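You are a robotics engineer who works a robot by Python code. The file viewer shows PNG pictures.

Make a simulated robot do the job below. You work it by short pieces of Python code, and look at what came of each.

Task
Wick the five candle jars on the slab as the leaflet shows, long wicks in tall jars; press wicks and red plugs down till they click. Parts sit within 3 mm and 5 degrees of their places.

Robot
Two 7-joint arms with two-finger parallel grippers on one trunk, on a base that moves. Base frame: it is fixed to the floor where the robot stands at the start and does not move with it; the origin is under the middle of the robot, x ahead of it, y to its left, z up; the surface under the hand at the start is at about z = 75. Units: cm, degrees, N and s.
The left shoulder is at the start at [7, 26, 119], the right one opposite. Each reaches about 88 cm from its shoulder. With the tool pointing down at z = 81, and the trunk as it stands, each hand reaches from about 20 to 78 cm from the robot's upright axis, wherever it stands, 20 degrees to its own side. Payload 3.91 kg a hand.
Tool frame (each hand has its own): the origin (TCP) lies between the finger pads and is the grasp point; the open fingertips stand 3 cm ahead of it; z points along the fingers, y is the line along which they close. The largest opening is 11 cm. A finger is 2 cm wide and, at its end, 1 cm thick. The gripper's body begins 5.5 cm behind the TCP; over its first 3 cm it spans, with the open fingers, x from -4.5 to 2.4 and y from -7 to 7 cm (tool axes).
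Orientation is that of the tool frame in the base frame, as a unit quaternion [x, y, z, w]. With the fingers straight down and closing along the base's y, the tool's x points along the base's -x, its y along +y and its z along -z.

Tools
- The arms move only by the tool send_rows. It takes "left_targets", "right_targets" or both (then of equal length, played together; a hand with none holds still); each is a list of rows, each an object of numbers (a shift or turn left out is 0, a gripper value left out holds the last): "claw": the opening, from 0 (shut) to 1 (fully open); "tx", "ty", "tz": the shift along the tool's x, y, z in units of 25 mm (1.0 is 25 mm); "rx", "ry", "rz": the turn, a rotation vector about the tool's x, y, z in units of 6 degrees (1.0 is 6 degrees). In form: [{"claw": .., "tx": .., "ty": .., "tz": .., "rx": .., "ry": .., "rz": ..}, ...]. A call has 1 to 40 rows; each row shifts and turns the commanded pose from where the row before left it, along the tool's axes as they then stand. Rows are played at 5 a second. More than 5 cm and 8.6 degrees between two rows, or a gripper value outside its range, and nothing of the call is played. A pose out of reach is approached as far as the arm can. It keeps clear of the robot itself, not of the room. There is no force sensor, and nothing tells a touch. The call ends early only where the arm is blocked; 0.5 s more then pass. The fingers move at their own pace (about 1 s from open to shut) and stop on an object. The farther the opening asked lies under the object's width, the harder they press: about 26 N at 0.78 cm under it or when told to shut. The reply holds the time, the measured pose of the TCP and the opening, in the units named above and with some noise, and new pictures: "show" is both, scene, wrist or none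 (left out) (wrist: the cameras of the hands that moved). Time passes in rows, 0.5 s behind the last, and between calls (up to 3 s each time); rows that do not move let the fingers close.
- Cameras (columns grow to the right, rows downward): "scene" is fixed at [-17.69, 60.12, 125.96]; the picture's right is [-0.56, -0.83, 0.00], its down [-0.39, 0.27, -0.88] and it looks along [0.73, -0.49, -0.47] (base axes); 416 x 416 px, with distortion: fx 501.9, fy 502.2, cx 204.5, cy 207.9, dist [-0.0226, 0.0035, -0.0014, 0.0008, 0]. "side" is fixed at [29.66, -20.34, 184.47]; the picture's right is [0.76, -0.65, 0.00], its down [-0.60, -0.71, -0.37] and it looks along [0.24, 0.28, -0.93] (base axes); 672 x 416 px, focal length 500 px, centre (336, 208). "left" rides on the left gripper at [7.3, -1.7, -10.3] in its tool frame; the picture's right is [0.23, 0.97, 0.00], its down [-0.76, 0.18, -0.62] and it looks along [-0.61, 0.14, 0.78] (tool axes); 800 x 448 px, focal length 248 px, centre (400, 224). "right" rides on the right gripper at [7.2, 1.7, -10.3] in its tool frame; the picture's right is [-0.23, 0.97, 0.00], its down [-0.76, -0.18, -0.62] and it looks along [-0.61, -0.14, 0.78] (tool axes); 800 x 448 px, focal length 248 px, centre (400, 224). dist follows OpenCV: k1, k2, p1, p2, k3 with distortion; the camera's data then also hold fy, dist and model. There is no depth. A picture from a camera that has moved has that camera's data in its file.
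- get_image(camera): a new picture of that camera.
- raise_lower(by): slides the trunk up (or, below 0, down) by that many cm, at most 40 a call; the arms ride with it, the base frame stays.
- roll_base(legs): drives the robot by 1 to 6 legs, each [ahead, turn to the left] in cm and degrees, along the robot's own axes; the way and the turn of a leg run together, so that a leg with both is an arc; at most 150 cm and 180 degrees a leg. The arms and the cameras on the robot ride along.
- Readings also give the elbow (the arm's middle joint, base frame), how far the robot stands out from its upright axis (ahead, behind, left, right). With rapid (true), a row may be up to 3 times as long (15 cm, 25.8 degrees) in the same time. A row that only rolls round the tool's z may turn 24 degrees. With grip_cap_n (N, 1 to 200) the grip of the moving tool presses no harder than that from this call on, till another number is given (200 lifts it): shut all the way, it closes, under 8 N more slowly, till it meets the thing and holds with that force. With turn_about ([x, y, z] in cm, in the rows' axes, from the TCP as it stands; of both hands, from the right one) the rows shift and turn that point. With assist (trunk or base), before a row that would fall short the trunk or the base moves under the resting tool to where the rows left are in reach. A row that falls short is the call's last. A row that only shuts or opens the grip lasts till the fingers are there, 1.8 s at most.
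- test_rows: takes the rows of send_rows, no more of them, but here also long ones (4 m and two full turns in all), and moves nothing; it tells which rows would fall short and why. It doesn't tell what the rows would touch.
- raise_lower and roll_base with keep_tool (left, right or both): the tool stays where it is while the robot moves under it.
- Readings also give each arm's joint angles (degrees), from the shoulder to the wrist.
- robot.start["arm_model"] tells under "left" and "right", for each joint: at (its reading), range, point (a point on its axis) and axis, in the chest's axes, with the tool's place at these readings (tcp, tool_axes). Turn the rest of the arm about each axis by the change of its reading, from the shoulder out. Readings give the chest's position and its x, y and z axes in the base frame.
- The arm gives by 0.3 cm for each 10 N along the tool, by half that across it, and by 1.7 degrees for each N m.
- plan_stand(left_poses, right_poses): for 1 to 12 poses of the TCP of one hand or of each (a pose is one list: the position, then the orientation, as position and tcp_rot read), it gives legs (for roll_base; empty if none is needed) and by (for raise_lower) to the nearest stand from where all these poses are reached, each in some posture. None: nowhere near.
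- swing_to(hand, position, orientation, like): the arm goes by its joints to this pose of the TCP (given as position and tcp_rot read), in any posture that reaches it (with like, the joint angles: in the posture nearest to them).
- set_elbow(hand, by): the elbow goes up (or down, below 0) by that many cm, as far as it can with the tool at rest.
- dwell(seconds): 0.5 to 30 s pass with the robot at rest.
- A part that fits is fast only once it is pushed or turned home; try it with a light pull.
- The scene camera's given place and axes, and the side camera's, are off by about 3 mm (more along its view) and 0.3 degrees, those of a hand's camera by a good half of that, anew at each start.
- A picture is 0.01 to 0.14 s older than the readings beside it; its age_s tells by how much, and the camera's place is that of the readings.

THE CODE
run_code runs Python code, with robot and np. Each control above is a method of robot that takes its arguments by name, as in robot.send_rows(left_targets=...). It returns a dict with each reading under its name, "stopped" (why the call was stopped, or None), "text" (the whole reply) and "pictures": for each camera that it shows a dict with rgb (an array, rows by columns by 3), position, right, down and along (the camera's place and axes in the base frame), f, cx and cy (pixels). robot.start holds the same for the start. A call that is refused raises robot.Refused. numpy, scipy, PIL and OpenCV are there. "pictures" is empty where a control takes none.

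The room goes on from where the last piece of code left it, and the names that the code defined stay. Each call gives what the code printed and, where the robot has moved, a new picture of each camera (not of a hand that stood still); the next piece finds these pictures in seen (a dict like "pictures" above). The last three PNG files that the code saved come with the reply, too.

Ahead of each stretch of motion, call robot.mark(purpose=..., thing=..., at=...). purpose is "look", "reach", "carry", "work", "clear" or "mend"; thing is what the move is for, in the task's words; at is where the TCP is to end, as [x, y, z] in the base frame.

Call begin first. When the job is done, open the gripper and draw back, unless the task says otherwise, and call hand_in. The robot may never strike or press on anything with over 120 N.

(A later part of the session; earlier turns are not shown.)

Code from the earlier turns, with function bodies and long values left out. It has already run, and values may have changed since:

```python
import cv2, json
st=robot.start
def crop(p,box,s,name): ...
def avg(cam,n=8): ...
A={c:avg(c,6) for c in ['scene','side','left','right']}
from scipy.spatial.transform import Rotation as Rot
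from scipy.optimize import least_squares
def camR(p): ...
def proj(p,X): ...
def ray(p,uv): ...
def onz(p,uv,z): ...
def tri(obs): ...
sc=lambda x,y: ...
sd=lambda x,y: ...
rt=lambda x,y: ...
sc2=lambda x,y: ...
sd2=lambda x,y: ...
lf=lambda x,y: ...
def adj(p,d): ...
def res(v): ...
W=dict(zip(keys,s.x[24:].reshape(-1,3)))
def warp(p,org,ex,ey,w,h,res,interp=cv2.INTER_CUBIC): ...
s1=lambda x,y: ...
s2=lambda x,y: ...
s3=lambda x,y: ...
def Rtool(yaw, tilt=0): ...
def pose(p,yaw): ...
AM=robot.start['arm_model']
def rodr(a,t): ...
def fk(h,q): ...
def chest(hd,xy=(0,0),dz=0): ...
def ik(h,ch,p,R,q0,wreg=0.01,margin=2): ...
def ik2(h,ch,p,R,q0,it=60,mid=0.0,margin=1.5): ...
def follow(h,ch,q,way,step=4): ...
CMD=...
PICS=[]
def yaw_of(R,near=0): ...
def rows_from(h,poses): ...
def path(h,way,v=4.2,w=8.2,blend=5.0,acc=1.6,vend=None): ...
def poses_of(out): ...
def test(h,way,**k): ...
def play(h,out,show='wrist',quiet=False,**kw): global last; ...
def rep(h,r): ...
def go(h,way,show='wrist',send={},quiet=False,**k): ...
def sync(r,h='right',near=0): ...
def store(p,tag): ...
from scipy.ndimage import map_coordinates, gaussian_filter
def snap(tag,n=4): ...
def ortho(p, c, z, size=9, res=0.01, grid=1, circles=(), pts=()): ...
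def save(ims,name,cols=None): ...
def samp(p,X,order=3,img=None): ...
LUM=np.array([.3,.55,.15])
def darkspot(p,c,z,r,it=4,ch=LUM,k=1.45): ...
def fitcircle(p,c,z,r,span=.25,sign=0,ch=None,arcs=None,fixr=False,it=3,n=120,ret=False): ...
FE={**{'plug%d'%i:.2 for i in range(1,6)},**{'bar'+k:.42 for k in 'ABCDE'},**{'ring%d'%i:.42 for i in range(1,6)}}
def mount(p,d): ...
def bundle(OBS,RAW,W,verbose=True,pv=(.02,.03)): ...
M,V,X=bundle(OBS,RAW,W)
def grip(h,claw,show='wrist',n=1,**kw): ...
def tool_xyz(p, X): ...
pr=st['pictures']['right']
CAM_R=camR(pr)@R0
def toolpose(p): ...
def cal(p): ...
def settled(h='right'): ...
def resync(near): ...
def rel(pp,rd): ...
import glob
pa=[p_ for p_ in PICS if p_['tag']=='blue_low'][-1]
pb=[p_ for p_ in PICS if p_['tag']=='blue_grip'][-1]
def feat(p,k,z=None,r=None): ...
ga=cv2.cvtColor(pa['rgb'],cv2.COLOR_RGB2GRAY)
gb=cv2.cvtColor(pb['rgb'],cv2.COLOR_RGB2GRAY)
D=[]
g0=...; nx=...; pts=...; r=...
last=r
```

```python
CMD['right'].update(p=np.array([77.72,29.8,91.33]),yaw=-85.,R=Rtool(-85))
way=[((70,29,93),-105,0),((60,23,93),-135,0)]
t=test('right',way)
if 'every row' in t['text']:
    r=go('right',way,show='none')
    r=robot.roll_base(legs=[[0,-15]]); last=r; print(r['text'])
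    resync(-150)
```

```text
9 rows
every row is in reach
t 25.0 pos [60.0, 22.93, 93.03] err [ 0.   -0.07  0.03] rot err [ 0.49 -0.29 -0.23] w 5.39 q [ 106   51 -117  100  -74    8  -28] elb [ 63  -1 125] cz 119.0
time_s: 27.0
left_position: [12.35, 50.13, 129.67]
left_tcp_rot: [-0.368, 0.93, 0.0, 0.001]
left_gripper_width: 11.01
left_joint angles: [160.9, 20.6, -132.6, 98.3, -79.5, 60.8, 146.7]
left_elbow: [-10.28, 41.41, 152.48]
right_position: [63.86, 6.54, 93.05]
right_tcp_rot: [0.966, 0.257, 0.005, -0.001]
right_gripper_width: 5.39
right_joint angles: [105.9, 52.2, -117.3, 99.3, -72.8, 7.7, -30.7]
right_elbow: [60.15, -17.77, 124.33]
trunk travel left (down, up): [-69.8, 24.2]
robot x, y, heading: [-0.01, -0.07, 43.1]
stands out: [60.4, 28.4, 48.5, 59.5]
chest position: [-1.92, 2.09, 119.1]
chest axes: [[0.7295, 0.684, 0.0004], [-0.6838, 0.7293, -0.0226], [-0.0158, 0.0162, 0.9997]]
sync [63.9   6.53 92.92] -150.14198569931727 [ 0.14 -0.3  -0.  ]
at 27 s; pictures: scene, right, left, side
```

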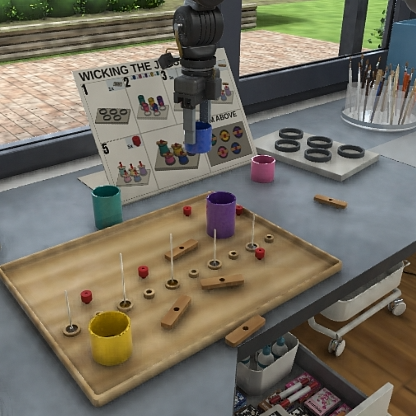

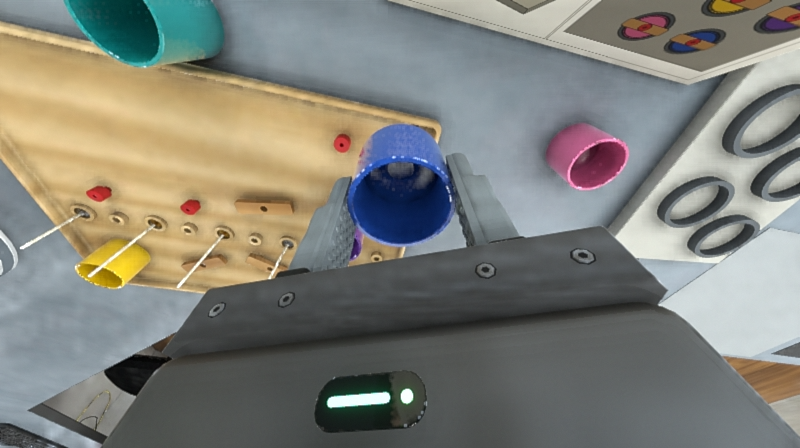

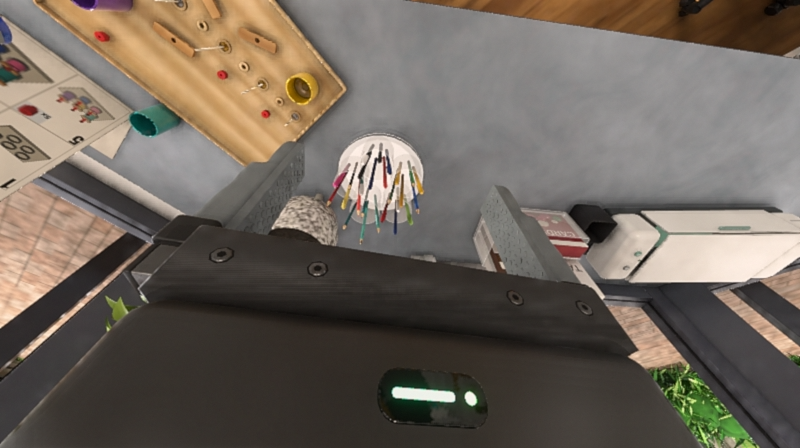

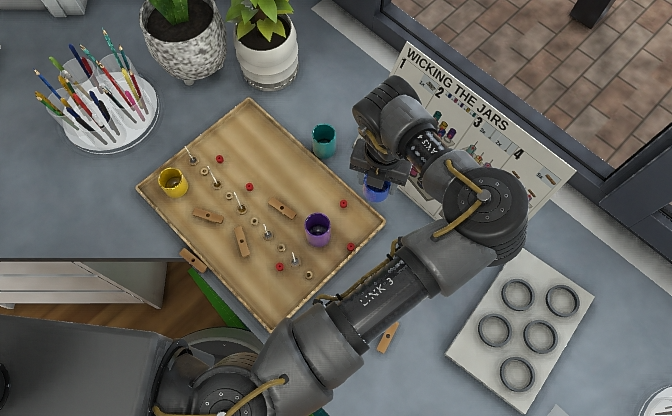

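```python
store(cal(avg('right',3)),'carry_blue')
CF={'side':mount(A['side'],M['s']),'scene':mount(A['scene'],M['c'])}
print('drawer corner',tri([(CF['scene'],np.array([180+1048/5,200+912/5])),(CF['side'],np.array([578/3.6,200+390/3.6]))]))
print('mat corner',onz(CF['side'],(680/3.6,200+255/3.6),0.5),onz(CF['side'],(820/3.6,200+455/3.6),0.5),onz(CF['side'],(1150/3.6,200+740/3.6),0.5))
sd_now=mount(seen['side'],M['s'])
t=warp(sd_now,[60,70,0.5],[0,-1,0],[-1,0,0],120,90,.15); t0=warp(CF['side'],[60,70,0.5],[0,-1,0],[-1,0,0],120,90,.15)
save([t0,t],'a.png')
YS=-258.7
for k,z in [('S_fr',84.5),('S_fr',82)]:
    test('right',[((66,-20,94),-220,0),((W[k][0],W[k][1],96),YS,0),((W[k][0],W[k][1],z),YS,0)])
print(robot.plan_stand(right_poses=[pose((80.6,-35.8,84),YS),pose((80.6,-35.8,97),YS),pose((39.6,44.4,84),-150),pose((32.5,41.2,80),-150),pose((25.3,23.5,78.3),-171),pose((47.3,-17,78.3),-250),pose((39.1,9.6,79),-180)])['text'])
```

```text
drawer corner (array([ 8.95, 15.58, 76.02]), array([-17.75,  -4.22, -10.35,  28.13]))
mat corner [18.76 51.84  0.5 ] [17.85 25.59  0.5 ] [ 26.11 -16.38   0.5 ]
19 rows
right hand would fall short: row 10, 11 (row 10: joint 3, 5 at its end (1 is at the shoulder); short by 3.2 cm and 7.0 degrees; another posture of the arm reaches the last pose; with assist the robot looks for a place from which the rows are in reach)
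20 rows
right hand would fall short: row 10, 11 (row 10: joint 3, 5 at its end (1 is at the shoulder); short by 2.3 cm and 5.0 degrees; another posture of the arm reaches the last pose; with assist the robot looks for a place from which the rows are in reach)
legs: [[0.0, 15.0]]
by: 0.0
at 27 s; pictures: scene, side, a.png
```

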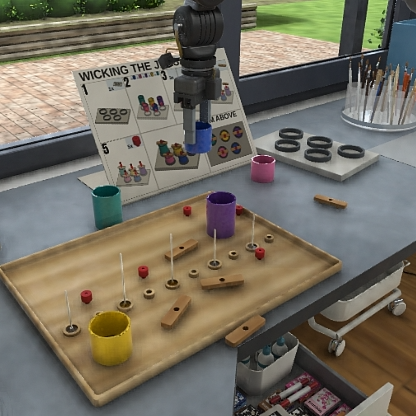

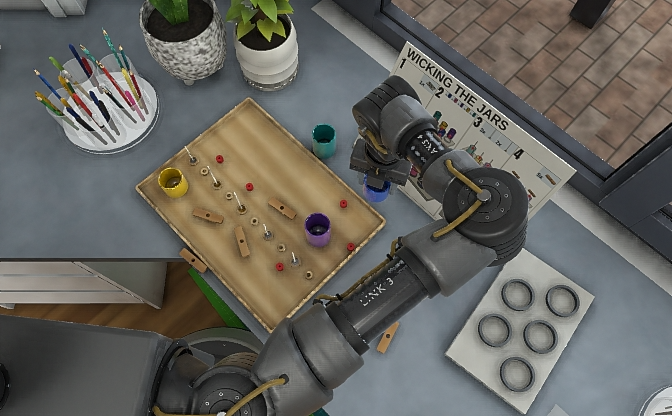

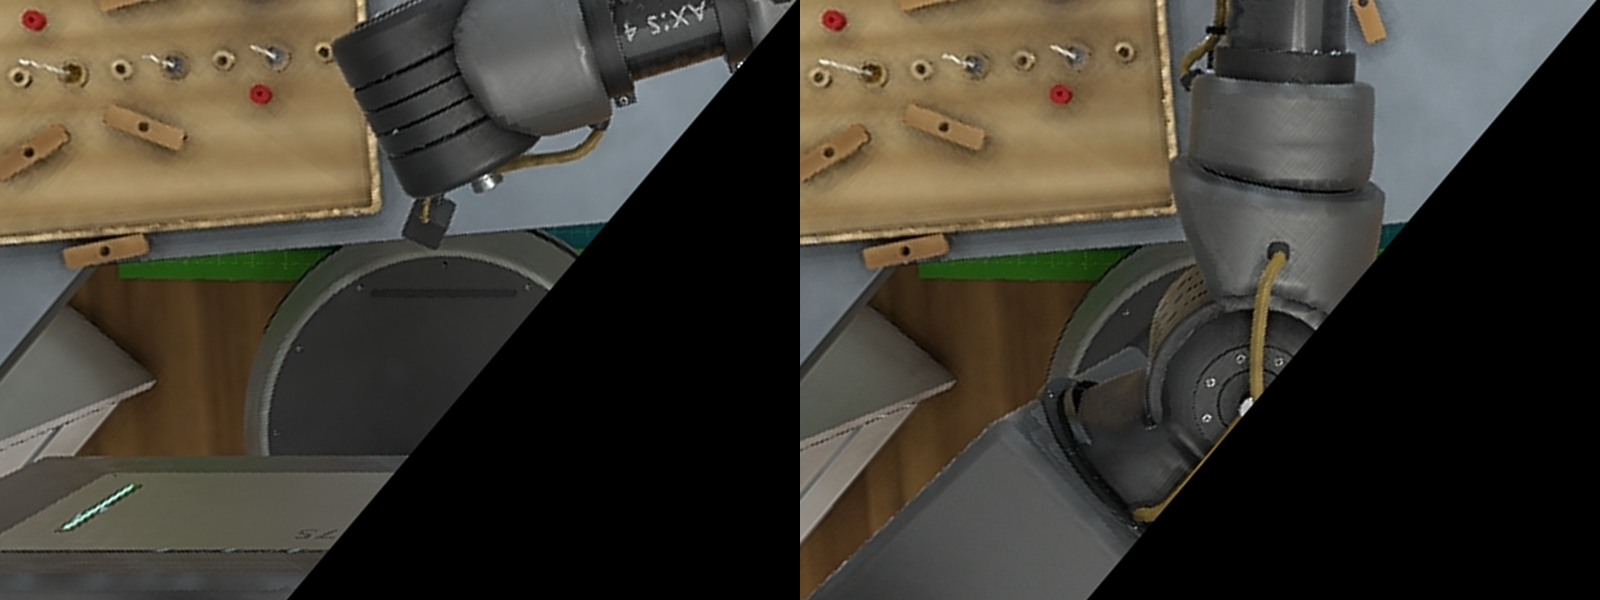

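```python
BASE=np.array([0,0,43.1,0])
def emu(way,cand):
    out=[]
    for p_,y_ in way:
        d=Rot.from_euler('z',BASE[2]-cand[2],degrees=True).apply(np.array(p_,float)-[cand[0],cand[1],cand[3]])+[BASE[0],BASE[1],BASE[3]]
        out.append((d,y_+BASE[2]-cand[2]))
    return out
def tour(way,cand=None):
    w_=emu(way,BASE if cand is None else cand); ps=[]; prev=(CMD['right']['p'],CMD['right']['yaw']); idx=[]
    for i,(p_,y_) in enumerate(w_):
        n=int(abs(y_-prev[1])//60)+1
        for s in np.linspace(0,1,n+1)[1:]: ps.append((prev[0]*(1-s)+p_*s,Rtool(prev[1]*(1-s)+y_*s),CMD['right']['claw'])); idx.append(i)
        prev=(p_,y_)
    try: t=robot.test_rows(right_targets=rows_from('right',ps))['text']
    except robot.Refused as e: t='refused '+str(e)
    return ('ok' if 'every row' in t else t[28:150]+' idx='+str(idx))
T1=[((66,-20,94),-220),((80.6,-35.8,95),YS),((80.6,-35.8,84),YS),((80.6,-35.8,92),YS),((62,-39.5,94),YS),((62,-39.5,84),YS),((62,-39.5,94),YS),((55,5,94),-200),((40.3,35.4,94),-150),((40.3,35.4,86),-150),((40.3,35.4,94),-150),((55,5,94),-200),((80.6,-35.8,95),YS),((80.6,-35.8,87),YS)]
T2=[((39.6,44.4,92),-150),((39.6,44.4,84),-150),((32.5,41.2,90),-150),((32.5,41.2,80.5),-150),((25.3,23.5,88),-171),((25.3,23.5,78.3),-171),((25.3,23.5,88),-171),((42.4,8.6,90),-180),((42.4,8.6,84),-180),((39.1,9.6,79),-180),((50,0,90),-200),((50,-17,86),-250),((47.3,-17,78.3),-250),((52,-17,88),-250),((74,-28.7,92),YS)]
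for cand in [(0,0,43,0),(0,0,43,-8),(0,0,50,-5),(0,0,58,-5),(0,-5,45,-3),(0,-7,45,-3),(0,-7,50,0),(0,-7,55,0),(0,-10,55,0)]:
    print(cand,'\n  ',tour(T1,cand),'\n  ',tour(T2,cand))
```

```text
(0, 0, 43, 0) 
    row 2, 3, 4, 6, 7, 8, 9, 10 (row 2: joint 3, 5 at its end (1 is at the shoulder); short by 2.3 cm and 6.0 degrees; anothe idx=[0, 0, 1, 2, 3, 4, 5, 6, 7, 8, 9, 10, 11, 12, 13] 
   ok
(0, 0, 43, -8) 
    row 2, 3, 4, 5, 6, 7, 8, 9, 14, 15 (row 2: joint 3, 5 at its end (1 is at the shoulder); short by 7.1 cm and 17.0 degrees idx=[0, 0, 1, 2, 3, 4, 5, 6, 7, 8, 9, 10, 11, 12, 13] 
    row 12, 13, 14, 15 (row 12: joint 3, 4 at its end (1 is at the shoulder); short by 12.6 cm and 36.0 degrees; another post idx=[0, 1, 2, 3, 4, 5, 6, 7, 8, 9, 10, 11, 12, 13, 14]
(0, 0, 50, -5) 
    row 2, 3, 4, 5, 6, 7, 8, 9, 14, 15 (row 2: joint 3, 5 at its end (1 is at the shoulder); short by 13.7 cm and 30.0 degree idx=[0, 0, 1, 2, 3, 4, 5, 6, 7, 8, 9, 10, 11, 12, 13] 
    row 8, 9, 11, 12, 13, 14, 15 (row 8: joint 3, 4 at its end (1 is at the shoulder); short by 7.9 cm and 3.0 degrees; anoth idx=[0, 1, 2, 3, 4, 5, 6, 7, 8, 9, 10, 11, 12, 13, 14]
(0, 0, 58, -5) 
    row 1, 2, 3, 4, 5, 6, 7, 8, 9, 14, 15 (row 1: joint 3, 5 at its end (1 is at the shoulder); short by 0.9 cm and 2.0 degre idx=[0, 0, 1, 2, 3, 4, 5, 6, 7, 8, 9, 10, 11, 12, 13] 
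    row 8, 9, 10, 11, 12, 13, 14, 15 (row 8: joint 4 at its end (1 is at the shoulder); short by 16.6 cm and 6.0 degrees; ano idx=[0, 1, 2, 3, 4, 5, 6, 7, 8, 9, 10, 11, 12, 13, 14]
(0, -5, 45, -3) 
    row 2, 3, 4, 6, 7, 8, 9, 10, 14, 15 (row 2: joint 3, 5 at its end (1 is at the shoulder); short by 2.1 cm and 6.0 degrees idx=[0, 0, 1, 2, 3, 4, 5, 6, 7, 8, 9, 10, 11, 12, 13] 
    row 1, 2, 3, 12, 15 (row 1: joint 2, 3 at its end (1 is at the shoulder); short by 1.4 cm and 0.0 degrees; another postur idx=[0, 1, 2, 3, 4, 5, 6, 7, 8, 9, 10, 11, 12, 13, 14]
(0, -7, 45, -3) 
    row 3, 4, 6, 7, 8, 9, 14 (row 3: joint 3, 5 at its end (1 is at the shoulder); short by 21.6 cm and 39.0 degrees; another idx=[0, 0, 1, 2, 3, 4, 5, 6, 7, 8, 9, 10, 11, 12, 13] 
    row 1, 2, 3, 4, 15 (row 1: joint 2, 3 at its end (1 is at the shoulder); short by 3.6 cm and 0.0 degrees; another posture idx=[0, 1, 2, 3, 4, 5, 6, 7, 8, 9, 10, 11, 12, 13, 14]
(0, -7, 50, 0) 
    row 2, 3, 4, 5, 6, 7, 8, 9, 14, 15 (row 2: joint 3, 5 at its end (1 is at the shoulder); short by 4.3 cm and 12.0 degrees idx=[0, 0, 1, 2, 3, 4, 5, 6, 7, 8, 9, 10, 11, 12, 13] 
    row 2 (row 2: joint 2, 3 at its end (1 is at the shoulder); short by 3.0 cm and 0.0 degrees; another posture of the arm r idx=[0, 1, 2, 3, 4, 5, 6, 7, 8, 9, 10, 11, 12, 13, 14]
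(0, -7, 55, 0) 
    row 2, 3, 4, 5, 6, 7, 8, 9, 14, 15 (row 2: joint 3, 5 at its end (1 is at the shoulder); short by 10.5 cm and 26.0 degree idx=[0, 0, 1, 2, 3, 4, 5, 6, 7, 8, 9, 10, 11, 12, 13] 
    row 12 (row 12: joint 3, 4 at its end (1 is at the shoulder); short by 9.8 cm and 28.0 degrees; another posture of the ar idx=[0, 1, 2, 3, 4, 5, 6, 7, 8, 9, 10, 11, 12, 13, 14]
(0, -10, 55, 0) 
    row 2, 3, 4, 5, 6, 7, 8, 9, 14, 15 (row 2: joint 3, 5 at its end (1 is at the shoulder); short by 7.5 cm and 20.0 degrees idx=[0, 0, 1, 2, 3, 4, 5, 6, 7, 8, 9, 10, 11, 12, 13] 
    row 1, 2, 12 (row 1: joint 3 at its end (1 is at the shoulder); short by 0.5 cm and 0.0 degrees; another posture of the a idx=[0, 1, 2, 3, 4, 5, 6, 7, 8, 9, 10, 11, 12, 13, 14]
at 27 s; pictures: scene, side
```

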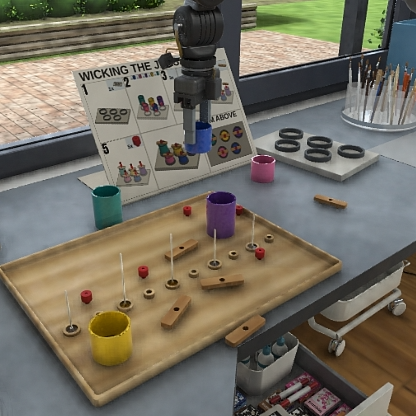

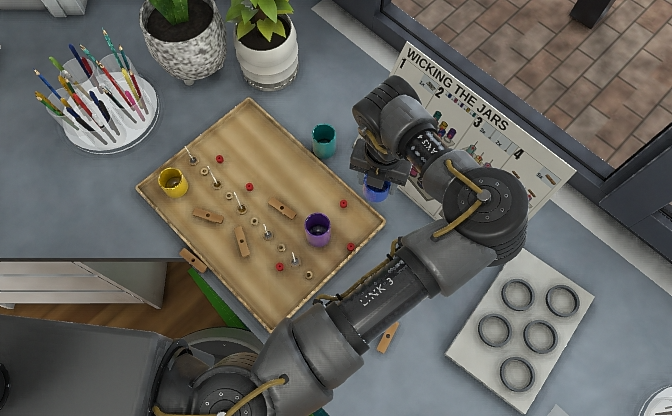

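```python
# cloud of postures with the tool vertical: choose j1..j4, solve j5, j6
def batch_rot(a,t):
    K=np.array([[0,-a[2],a[1]],[a[2],0,-a[0]],[-a[1],a[0],0]]); return np.eye(3)+np.sin(t)[:,None,None]*K+(1-np.cos(t))[:,None,None]*(K@K)
def cloud(h,N=1500000,seed=0):
    m=AM[h]; rg=np.array(m['range']); rs=np.random.RandomState(seed)
    Q=rg[:,0]+rs.rand(N,7)*(rg[:,1]-rg[:,0]); ax=[np.array(a)/np.linalg.norm(a) for a in m['axis']]; pt=np.array(m['point'])
    R=np.tile(np.eye(3),(N,1,1)); t=np.zeros((N,3))
    def step(i,R,t):
        Ri=batch_rot(ax[i],np.radians(Q[:,i]-m['at'][i])); return R@Ri,np.einsum('nij,nj->ni',R,pt[i]-Ri@pt[i])+t
    for i in range(4): R,t=step(i,R,t)
    el=R@pt[3]+t
    d=-R[:,2,:]  # down in the forearm frame
    z0=np.array(m['tool_axes'][2]); a5,a6=ax[4],ax[5]
    # a5.d = a5.R6 z0
    A_=a5@z0-(a5@a6)*(a6@z0); B_=a5@np.cross(a6,z0); ph=np.arctan2(B_,A_); cc=np.clip((d@a5-(a5@a6)*(a6@z0))/np.hypot(A_,B_),-1,1)
    c1=(np.degrees(ph+np.arccos(cc))+m['at'][5]+180)%360-180; c2=(np.degrees(ph-np.arccos(cc))+m['at'][5]+180)%360-180
    Q[:,5]=np.where(np.abs(c1)<np.abs(c2),c1,c2)
    v=batch_rot(a6,np.radians(Q[:,5]-m['at'][5]))@z0; vp=v-np.outer(v@a5,a5); dp=d-np.outer(d@a5,a5)
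    Q[:,4]=(np.degrees(np.arctan2(np.cross(vp,dp)@a5,(vp*dp).sum(1)))+m['at'][4]+180)%360-180
    for i in (4,5): R,t=step(i,R,t)
    tcp=R@np.array(m['tcp'])+t; mg=np.minimum(Q-rg[:,0],rg[:,1]-Q)[:,:6].min(1)
    ok=mg>0; return Q[ok],tcp[ok],el[ok],mg[ok]
Qc,Tc,Ec,Mg=cloud('right',3000000); print(len(Qc))
S_=np.array(AM['right']['point'][1]); d_=Tc-S_; az=np.degrees(np.arctan2(-d_[:,1],d_[:,0])); rr=np.hypot(d_[:,0],d_[:,1])
br=(Qc[:,1]<82)&(Qc[:,0]>20)&(Qc[:,2]<-40)&(Qc[:,4]<0)
for dz in [-20,-25,-30,-35,-40,-46]:
    print('tcp below shoulder',dz,'(cols: azimuth right -30..90 step 10; best joint margin)')
    sel=br&(np.abs(d_[:,2]-dz)<1.5)
    for r0 in [26,32,38,44,50,56,60,63]:
        s2_=sel&(np.abs(rr-r0)<1.2); print('  r',r0,' '.join('%3d'%(Mg[s2_&(np.abs(az-a)<3)].max() if (s2_&(np.abs(az-a)<3)).any() else -1) for a in range(-30,91,10)))
```

```text
1302124
tcp below shoulder -20 (cols: azimuth right -30..90 step 10; best joint margin)
  r 26  -1  -1  -1  -1  -1  -1  -1  -1  -1  -1  -1  -1  -1
  r 32   9   9   9   9   9   9   7   0  -1  -1  -1  -1  -1
  r 38  22  20  21  18  15  14   7   1  -1  -1  -1  -1  -1
  r 44  23  24  22  19  14  13   8   3  -1  -1  -1  -1  -1
  r 50  20  24  21  19  13  11   7   5   0  -1  -1  -1  -1
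  r 56  15  19  20  15  13  14  10   5   2  -1  -1  -1  -1
  r 60  11  17  15  15  12  11   9   5   2   0  -1  -1  -1
  r 63   3  10  11   9  10   6   8   3   1   0  -1  -1  -1
tcp below shoulder -25 (cols: azimuth right -30..90 step 10; best joint margin)
  r 26  -1  -1  -1  -1  -1  -1  -1  -1  -1  -1  -1  -1  -1
  r 32  11  11  10  10  10  10   7   5  -1  -1  -1  -1  -1
  r 38  21  22  22  20  19  14  11   4  -1  -1  -1  -1  -1
  r 44  25  25  20  20  19  16  12   8   0  -1  -1  -1  -1
  r 50  21  20  21  19  16  15  14   9   5  -1  -1  -1  -1
  r 56  15  22  18  19  16  15  13  13   8   3  -1  -1  -1
  r 60  11  16  17  15  16  15  12  11   9   6   3  -1  -1
  r 63   3  11  13   9  11  10  11   8   7   6   3   3   1
tcp below shoulder -30 (cols: azimuth right -30..90 step 10; best joint margin)
  r 26   1   3   1   1   1   1   0   1  -1  -1  -1  -1  -1
  r 32  12  13  12  13  13  14  12   9  -1  -1  -1  -1  -1
  r 38  22  24  23  21  18  16  16  10  -1  -1  -1  -1  -1
  r 44  23  25  23  17  20  16  17  13   7  -1  -1  -1  -1
  r 50  21  23  22  19  18  19  18  13   9  -1  -1  -1  -1
  r 56  17  21  22  20  16  18  16  14  13   8  -1  -1  -1
  r 60  10  17  20  18  19  17  15  16  14  14   9  -1  -1
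  r 63   3  11  14  16  12  14  15  12  14  12  13  14   4
tcp below shoulder -35 (cols: azimuth right -30..90 step 10; best joint margin)
  r 26   7   6   6   6   6   5   6   6  -1  -1  -1  -1  -1
  r 32  16  17  17  16  17  18  15  16  -1  -1  -1  -1  -1
  r 38  22  23  13  21  19  20  17  17  -1  -1  -1  -1  -1
  r 44  25  24  23  22  19  18  17  18  15  -1  -1  -1  -1
  r 50  21  24  23  23  23  21  19  20  19  -1  -1  -1  -1
  r 56  13  21  22  21  21  15  20  20  20  18  -1  -1  -1
  r 60   9  17  19  19  20  21  20  20  21  19  18   5   1
  r 63   1  10  16  15  18  16  17  16  17  17  20  23  11
tcp below shoulder -40 (cols: azimuth right -30..90 step 10; best joint margin)
  r 26  13  12   8  13  13  11  12  12  10  -1  -1  -1  -1
  r 32  21  21  22  21  18  20  22  21   2  -1  -1  -1  -1
  r 38  24  21  23  19  24  24  22  23  16  -1  -1  -1  -1
  r 44  23  25  24  22  24  25  25  23  24  -1  -1  -1  -1
  r 50  20  24  24  23  24  23  26  25  25  11  -1  -1  -1
  r 56  14  21  23  24  22  22  25  26  26  25  20  -1  -1
  r 60   7  17  22  20  21  22  22  23  25  27  29  23   4
  r 63  -1   5   6   8  12  14  15  16  17  20  26  30   9
tcp below shoulder -46 (cols: azimuth right -30..90 step 10; best joint margin)
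  r 26  16  19  18  18  21  21  22  22  22  -1  -1  -1  -1
  r 32  18  23  22  25  23  26  29  31  31  -1  -1  -1  -1
  r 38  23  21  25  25  27  27  29  31  32  -1  -1  -1  -1
  r 44  19  26  26  26  25  28  26  30  33  12  -1  -1  -1
  r 50  20  25  26  26  28  27  30  30  29  37  -1  -1  -1
  r 56  12  21  25  25  24  27  28  28  32  35  38  -1  -1
  r 60   8  11  16  22  22  25  24  27  27  30  36  41  -1
  r 63  -1  -1  -1  -1  -1   1   1   2  12  13  21  29  -1
at 27 s; pictures: none, as the robot has not moved
```

```python
import re
def tour2(way,cand=None):
    t=tour(way,cand); 
    if t=='ok': return t
    m=re.search(r'row ([\d, ]+) \(row \d+: (.*?) at its.*short by ([\d.]+)',t); return (m.group(1)+' | '+m.group(2)+' | '+m.group(3)) if m else t[:110]
def trip(ring,zc,zh,zl,mid=(60,-12)):
    x,y=W[ring][:2]
    return [((mid[0],mid[1],zc),-205),((x,y,zh),YS),((x,y,zl),YS),((x,y,zh-3),YS),((mid[0],mid[1],zc),-205),((50,15,zc+3),-170),((40.3,35.4,90),-150),((40.3,35.4,85),-150)]
for cand in [(0,0,43,0),(0,0,43,5),(0,0,36,0),(0,0,52,3),(0,-7,50,3),(0,-7,55,6)]:
    print(cand)
    for ring in ['S_nl','S_nr','S_fr']:
        print('   ',ring,[tour2(trip(ring,zc,zh,84,mid),cand) for zc,zh,mid in [(87,88,(60,-12)),(85,95,(56,-20)),(92,95,(68,-10))]])
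```

```text
(0, 0, 43, 0)
    S_nl ['ok', 'ok', '2, 3, 4, 5 | joint 3, 5 | 12.2']
    S_nr ['ok', 'ok', '2, 3, 4, 5 | joint 3, 5 | 21.2']
    S_fr ['ok', '6, 7, 8 | joint 1, 2 | 6.0', 'ok']
(0, 0, 43, 5)
    S_nl ['ok', 'ok', 'ok']
    S_nr ['ok', 'ok', 'ok']
    S_fr ['ok', 'ok', 'ok']
(0, 0, 36, 0)
    S_nl ['ok', '2, 3, 4 | joint 3, 5 | 6.2', '2, 3, 4 | joint 3, 5 | 3.7']
    S_nr ['ok', 'ok', '2, 3, 4, 5 | joint 3, 5 | 12.9']
    S_fr ['ok', 'ok', 'ok']
(0, 0, 52, 3)
    S_nl ['ok', 'ok', 'ok']
    S_nr ['ok', 'ok', 'ok']
    S_fr ['ok', '3 | joint 5 | 1.7', 'ok']
(0, -7, 50, 3)
    S_nl ['ok', 'ok', '3, 4 | joint 3, 5 | 11.9']
    S_nr ['ok', 'ok', '3, 4, 5, 6 | joint 5 | 21.3']
    S_fr ['ok', '3 | joint 5 | 4.0', 'ok']
(0, -7, 55, 6)
    S_nl ['ok', 'ok', 'ok']
    S_nr ['ok', 'ok', 'ok']
    S_fr ['ok', 'ok', 'ok']
at 27 s; pictures: scene, side
```

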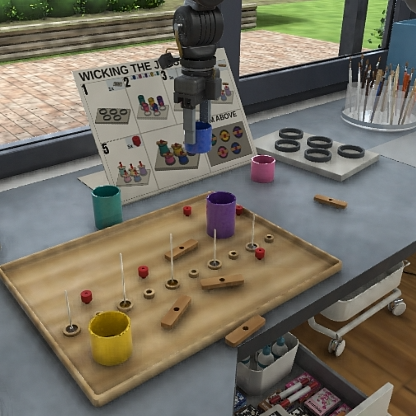

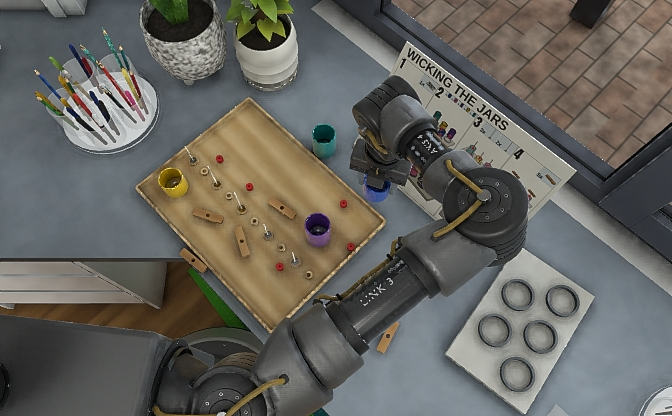

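```python
print(tour2(T2,(0,0,43,5)), tour2([((66.1,26.55,92),-150),((66.1,26.55,82.5),-150),((66.1,26.55,90),-150),((62,-10,90),-205),((80.6,-35.8,90),YS),((80.6,-35.8,84),YS)],(0,0,43,5)))
robot.mark(purpose='carry',thing='blue jar',at=[65.0,-30.6,82.2])
r=robot.raise_lower(by=5,keep_tool='right'); last=r; print(r['text'])
t_,R_=settled(); print(t_)
pm=(t_+np.array([.05,0,-.0])+np.array(r['right_position']))/2
CMD['right'].update(p=pm,yaw=yaw_of(R_,-150)); CMD['right']['R']=Rtool(CMD['right']['yaw'])
way=[((62,-12,89.5),-205,0),((64.96,-30.62,87.5),YS,0),((64.96,-30.62,84.6),YS,0)]
t=test('right',way)
```

```text
ok ok
time_s: 28.5
left_position: [12.34, 49.96, 134.58]
left_tcp_rot: [-0.368, 0.93, 0.0, 0.002]
left_gripper_width: 11.01
left_joint angles: [161.0, 20.7, -132.1, 98.7, -79.5, 60.8, 147.2]
left_elbow: [-10.44, 41.36, 157.25]
right_position: [63.91, 6.38, 92.99]
right_tcp_rot: [0.966, 0.257, 0.006, -0.001]
right_gripper_width: 5.39
right_joint angles: [99.9, 51.7, -118.4, 97.4, -67.6, 3.7, -31.8]
right_elbow: [60.6, -17.08, 126.8]
trunk travel left (down, up): [-74.8, 19.2]
robot x, y, heading: [-0.01, -0.07, 43.0]
stands out: [60.3, 28.4, 48.6, 59.3]
chest position: [-1.9, 2.09, 123.95]
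chest axes: [[0.7297, 0.6837, 0.0], [-0.6836, 0.7296, -0.0226], [-0.0154, 0.0165, 0.9997]]
[63.93  6.35 92.95]
17 rows
every row is in reach
at 29 s; pictures: scene, left, side
```

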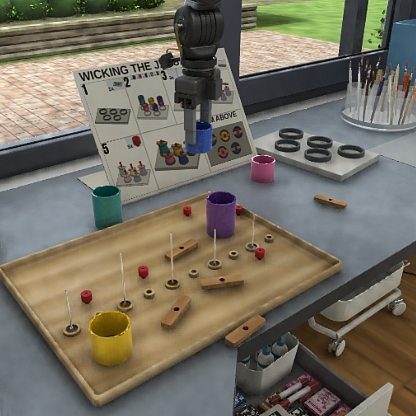

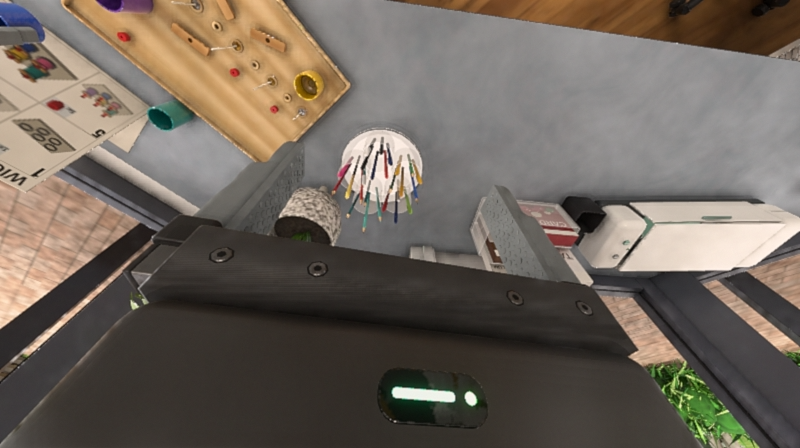

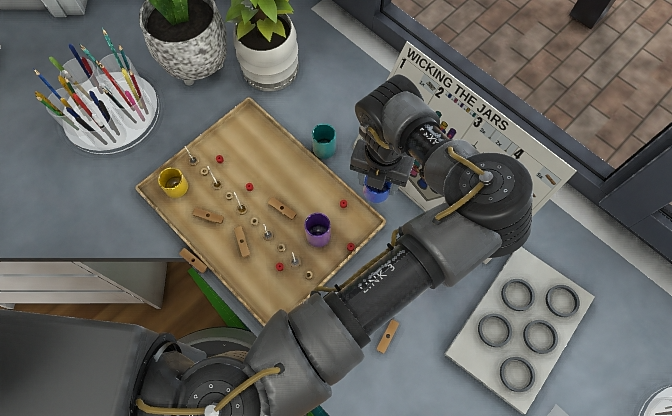

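```python
r=go('right',way)
p=cal(snap('blue_hover',4)); t_,R_=toolpose(p); print(t_,np.degrees((Rot.from_matrix(R_)*CMD['right']['R'].inv()).as_rotvec()))
save([ortho(p,(70,-34),78.14,size=32,res=.025,grid=2,circles=[(W[k][0],W[k][1],rr) for k in W if k[:2]=='S_' for rr in(3,3.5)])],'a.png')
```

```text
t 32.4 pos [65.02, -30.35, 84.59] err [ 0.06  0.27 -0.01] rot err [-0.11 -0.5  -0.18] w 5.39 q [  95   93 -125   92  -60   -1   31] elb [ 49 -41 122] cz 124.03
[ 64.96 -30.2   84.66] [-0.04 -0.52 -0.09]
at 32 s; pictures: scene, right, left, side, a.png
```

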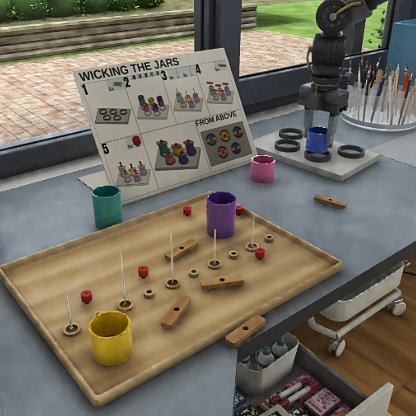

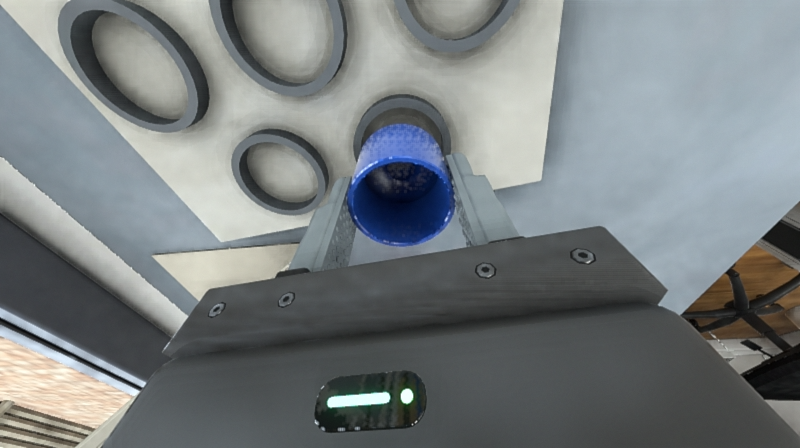

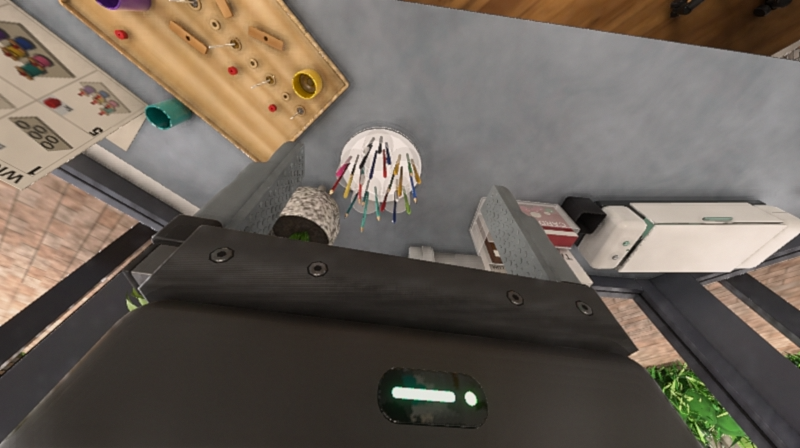

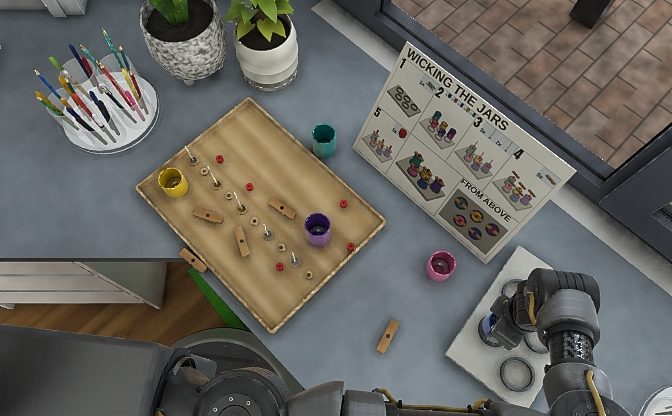

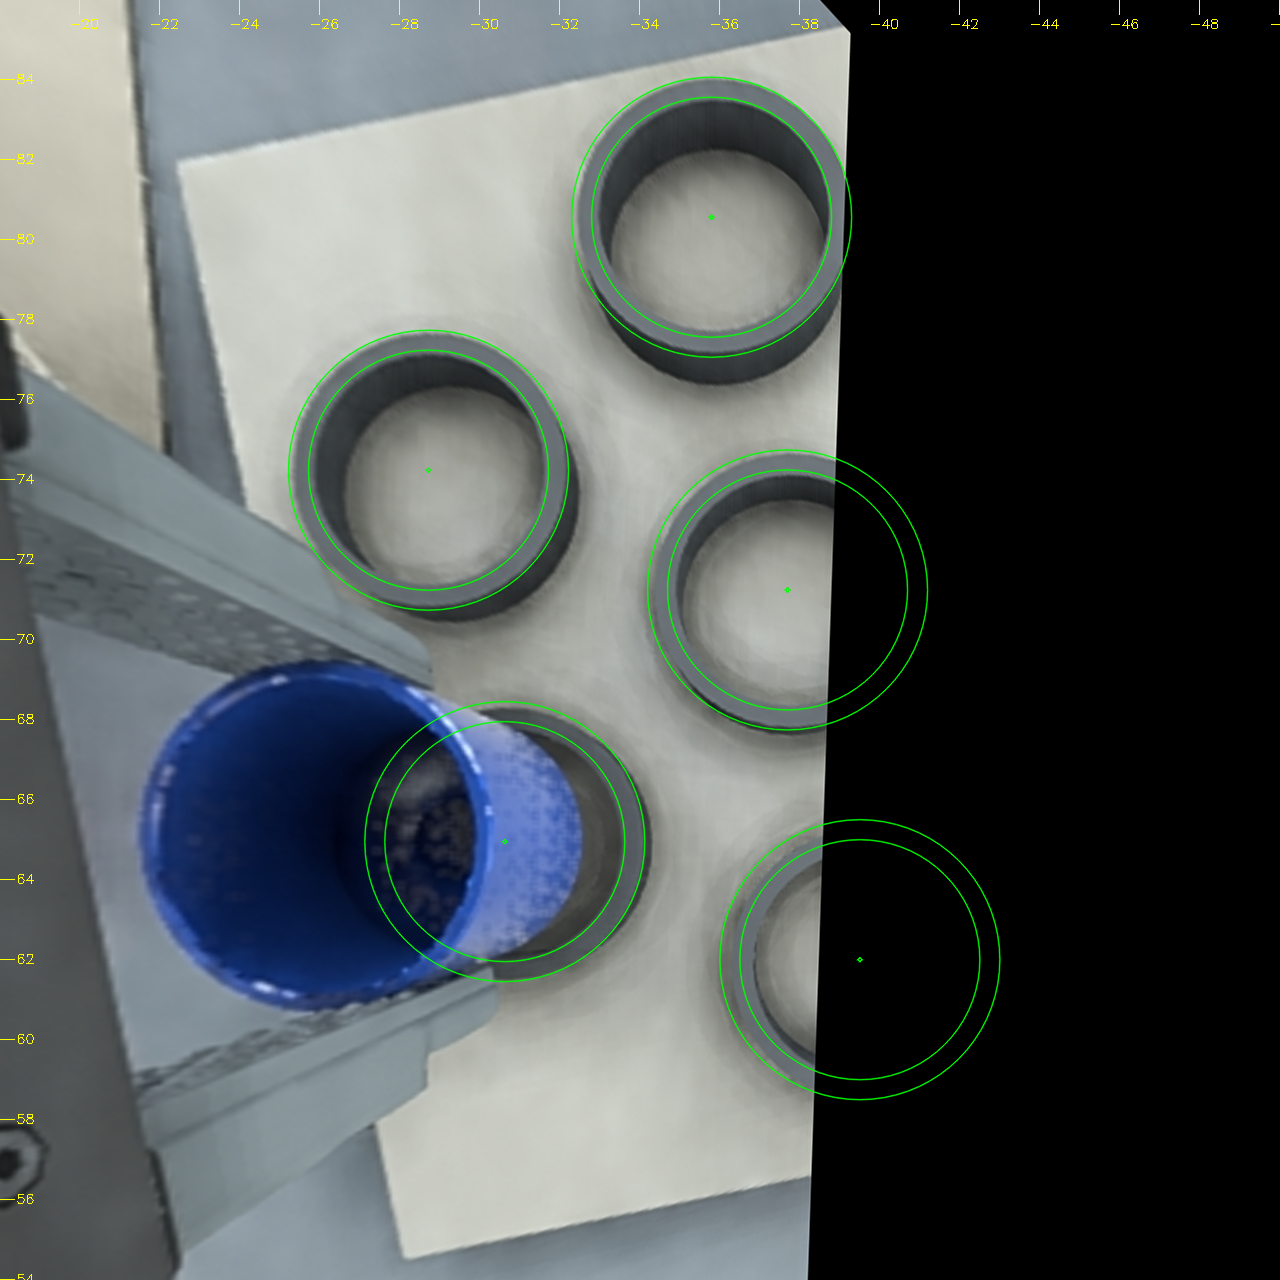

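```python
def edgepts(p,c,z,r,span=.15,sign=0,ch=None,n=120,mask=None,thr=1.0):
    """edge points of a level circle, as pixels, with angles and strengths"""
    a=np.linspace(0,2*np.pi,n,endpoint=False); U=np.stack([np.cos(a),np.sin(a)],1); s=np.linspace(-span,span,41)
    X=np.array(c[:2])+U[:,None,:]*(r+s)[None,:,None]; X=np.concatenate([X,np.full(X.shape[:2]+(1,),z)],-1)
    uv=proj(p,X[:,20]); H_,W_=p['rgb'].shape[:2]; ok=(uv[:,0]>4)&(uv[:,0]<W_-4)&(uv[:,1]>4)&(uv[:,1]<H_-4)
    if mask is not None: ok&=~mask[np.clip(uv[:,1].astype(int),0,H_-1),np.clip(uv[:,0].astype(int),0,W_-1)]
    v=samp(p,X); g=np.gradient(gaussian_filter(v,(0,1.5,0),mode='nearest'),axis=1)/(s[1]-s[0])/100
    g=np.linalg.norm(g,axis=2)/1.7 if sign==0 else (g@(LUM if ch is None else np.array(ch)))*sign
    j=np.argmax(g,1); gm=g.max(1); ok&=(j>2)&(j<38)&(gm>thr)
    w=np.clip(g-.65*gm[:,None],0,None)*(np.abs(np.arange(41)[None]-j[:,None])<10); e=(w*s).sum(1)/(w.sum(1)+1e-9)
    E=np.c_[np.array(c[:2])+U*(r+e)[:,None],np.full(n,z)]
    return proj(p,E)[ok],a[ok],gm[ok]
def rays(p,uv):
    d=np.c_[(uv[:,0]-p['cx'])/p['f'],(uv[:,1]-p['cy'])/p['f'],np.ones(len(uv))]@camR(p); return d
def backz(p,uv,z):
    d=rays(p,uv); return p['position'][:2]+d[:,:2]*((z-p['position'][2])/d[:,2])[:,None]
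def hullmask(p,pts_list,grow=3):
    m=np.zeros(p['rgb'].shape[:2],np.uint8)
    for P_ in pts_list: cv2.fillConvexPoly(m,cv2.convexHull(np.round(proj(p,P_)).astype(np.int32)),1)
    return cv2.dilate(m,np.ones((2*grow+1,2*grow+1),np.uint8))>0
def cyl(c,r,z0,z1):
    a=np.linspace(0,2*np.pi,24); return np.vstack([np.c_[c[0]+r*np.cos(a),c[1]+r*np.sin(a),0*a+z] for z in(z0,z1)])
def box(lo,hi): return np.array([[x,y,z] for x in(lo[0],hi[0]) for y in(lo[1],hi[1]) for z in(lo[2],hi[2])],float)
def handmask(p,w,extra=()):
    t,R=toolpose(p); T=lambda P_:P_@R.T+t
    L=[T(box((-1.1,s*w/2,-5.5),(1.1,s*(w/2+1.3),3.1))) for s in(1,-1)]+[T(box((-1.2,s*w/2,-5.5),(1.2,s*(w/2+2.2),.6))) for s in(1,-1)]
    m=hullmask(p,L+[T(e) for e in extra]); b=np.zeros(m.shape,np.uint8)
    cv2.fillPoly(b,[np.int32([[205,283],[602,221],[676,288],[800,400],[800,448],[95,448],[158,350]])],1); return m|(b>0)
RK=['S_fr','S_mr','S_nr','S_fl','S_nl']; RL=np.array([[1,0],[0,0],[-1,0],[.5,1],[-.5,1]])
def slabpts(x,sp=9.5,row=8.2):
    c,s=np.cos(np.radians(x[2])),np.sin(np.radians(x[2])); return x[:2]+(RL*[sp,row])@np.array([[c,s],[-s,c]])
mk=handmask(p,5.4,[cyl((0,0),2.9,0,5.4)])
x=np.array([71.25,-37.69,11.3,78.14,2.9,3.4,9.5,8.2])
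for it in range(3):
    Cn=slabpts(x,x[6],x[7]); E=[(i,j,edgepts(p,Cn[i],x[3],x[4+j],span=[.25,.16,.13][it],mask=mk)[0]) for i in range(5) for j in range(2)]
    def f(x):
        Cn=slabpts(x,x[6],x[7]); return np.concatenate([np.hypot(*(backz(p,e,x[3])-Cn[i]).T)-x[4+j] for i,j,e in E if len(e)]+[[(x[6]-9.5)*100]])
    s=least_squares(f,x,loss='cauchy',f_scale=.02); x=s.x; print(np.round(x,3).tolist(),np.median(abs(s.fun)),len(s.fun))
XS=x.copy(); print(slabpts(x,x[6],x[7]))
t_,R_=toolpose(p)
ims=[]
for zz in [.25]:
    c0=t_+R_@[0,0,zz]; c,r_,e,n=fitcircle(p,c0,c0[2],2.48,span=.17,sign=1,ch=[.1,.3,.6]); print(zz,tool_xyz(p,np.r_[c,c0[2]]),r_,e,n)
    ims.append(ortho(p,c0,c0[2],size=8,circles=[(c[0],c[1],r_),(c[0],c[1],2.78)]))
c1=t_+R_@[0,0,5.25]; ims.append(ortho(p,c1,c1[2],size=8,circles=[(c1[0],c1[1],2.78)]))
save(ims,'a.png')
```

```text
[71.201, -37.779, 11.651, 78.25, 2.859, 3.395, 9.5, 8.197] 0.007008597199444022 724
[71.201, -37.781, 11.657, 78.25, 2.859, 3.395, 9.5, 8.198] 0.007131038418529245 720
[71.202, -37.781, 11.657, 78.25, 2.859, 3.395, 9.5, 8.198] 0.007022054030316749 723
[[ 80.51 -35.86]
 [ 71.2  -37.78]
 [ 61.9  -39.7 ]
 [ 74.2  -28.79]
 [ 64.89 -30.71]]
0.25 [0.06 0.07 0.25] 2.4781986565736336 0.015047010172091646 113
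at 32 s; pictures: a.png
```

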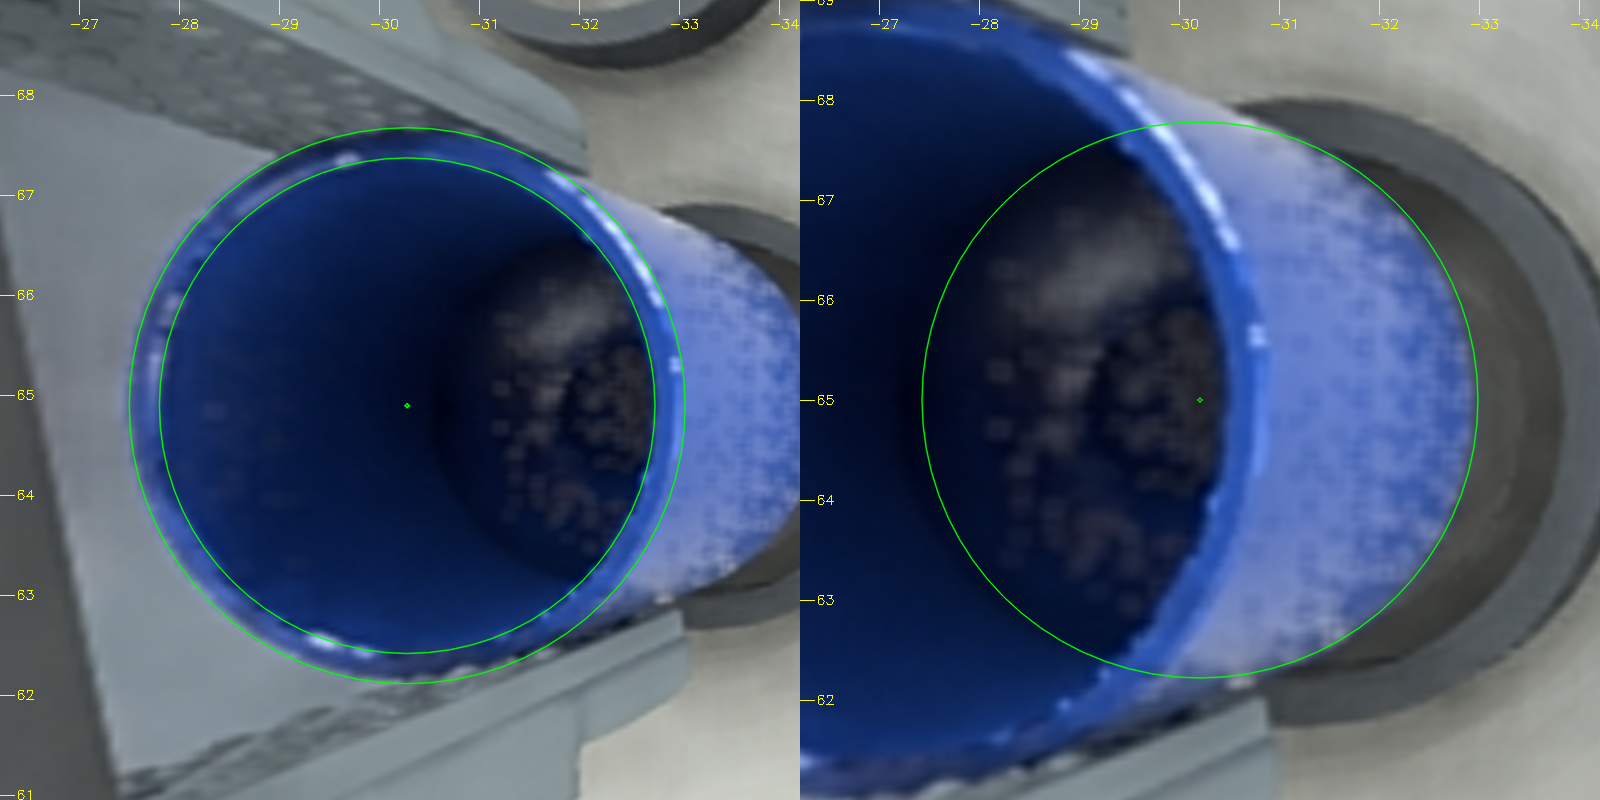

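```python
Cn=slabpts(XS,XS[6],XS[7]); zf=77.0
for it in range(3):
    E=[]
    for i in (0,1,3):
        uv,a,g=edgepts(p,Cn[i],zf,XS[4],span=.2,sign=-1,mask=mk,thr=3); d=Cn[i]-p['position'][:2]; a0=np.arctan2(d[1],d[0])
        E.append((i,uv[np.cos(a-a0)>.7]))
    s=least_squares(lambda z:np.concatenate([np.hypot(*(backz(p,e,z[0])-Cn[i]).T)-XS[4] for i,e in E]),[zf],loss='cauchy',f_scale=.02); zf=s.x[0]; print(zf,np.median(abs(s.fun)),len(s.fun))
```

```text
77.07957670605407 0.005455454917446145 46
77.07728605398903 0.006173758311178723 49
77.07684027824702 0.006938783265958648 51
at 32 s; pictures: none, as the robot has not moved
```

```python
MAP=np.array([71.21,-37.76,11.66,78.2]); RING=dict(zip(RK,slabpts(MAP,9.5,8.2)))
def locate(p,mk,x0=None,verbose=True):
    """slab pose in this picture's frame"""
    x=MAP.copy() if x0 is None else np.array(x0,float)
    for it in range(3):
        Cn=slabpts(x); E=[(i,j,edgepts(p,Cn[i],x[3],(2.86,3.395)[j],span=[.25,.17,.13][it],mask=mk)[0]) for i in range(5) for j in range(2)]
        f=lambda x:np.concatenate([np.hypot(*(backz(p,e,x[3])-slabpts(x)[i]).T)-(2.86,3.395)[j] for i,j,e in E if len(e)])
        s=least_squares(f,x,loss='cauchy',f_scale=.02); x=s.x
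    if verbose: print('slab',np.round(x,3).tolist(),'res %.3f n %d'%(np.median(abs(s.fun)),len(s.fun)))
    return x
def tilt_of(p): return np.degrees((Rot.from_matrix(toolpose(p)[1])*CMD['right']['R'].inv()).as_rotvec())
CMD['right']['R']=Rot.from_rotvec(np.radians([0.0,-0.45,-0.12]))*Rtool(YS)
CMD['right']['p']=np.array([64.96,-30.22,84.62])
tgt=CMD['right']['p']+[-0.01,-0.43,-0.8]
r=go('right',[(tgt,YS,0)],v=1.0)
p=cal(snap('blue_hover2',4)); t_,R_=toolpose(p); print(t_,tilt_of(p))
x=locate(p,handmask(p,5.4,[cyl((0,0),2.9,0,5.4)])); b=t_+R_@[.06,.07,5.25]
print('ring - jar bottom',np.r_[slabpts(x)[4],x[3]-1.18]-b)
```

```text
t 33.3 pos [65.17, -31.35, 83.51] err [ 0.22 -0.7  -0.31] rot err [ 0.18 -0.15 -0.02] w 5.39 q [  94   93 -127   89  -57    1   28] elb [ 49 -41 122] cz 124.04
[ 65.18 -31.3   83.61] [ 0.28 -0.21 -0.  ]
slab [71.339, -37.893, 11.598, 78.251] res 0.007 n 666
ring - jar bottom [-0.11  0.53 -1.29]
at 33 s; pictures: scene, right, left, side
```

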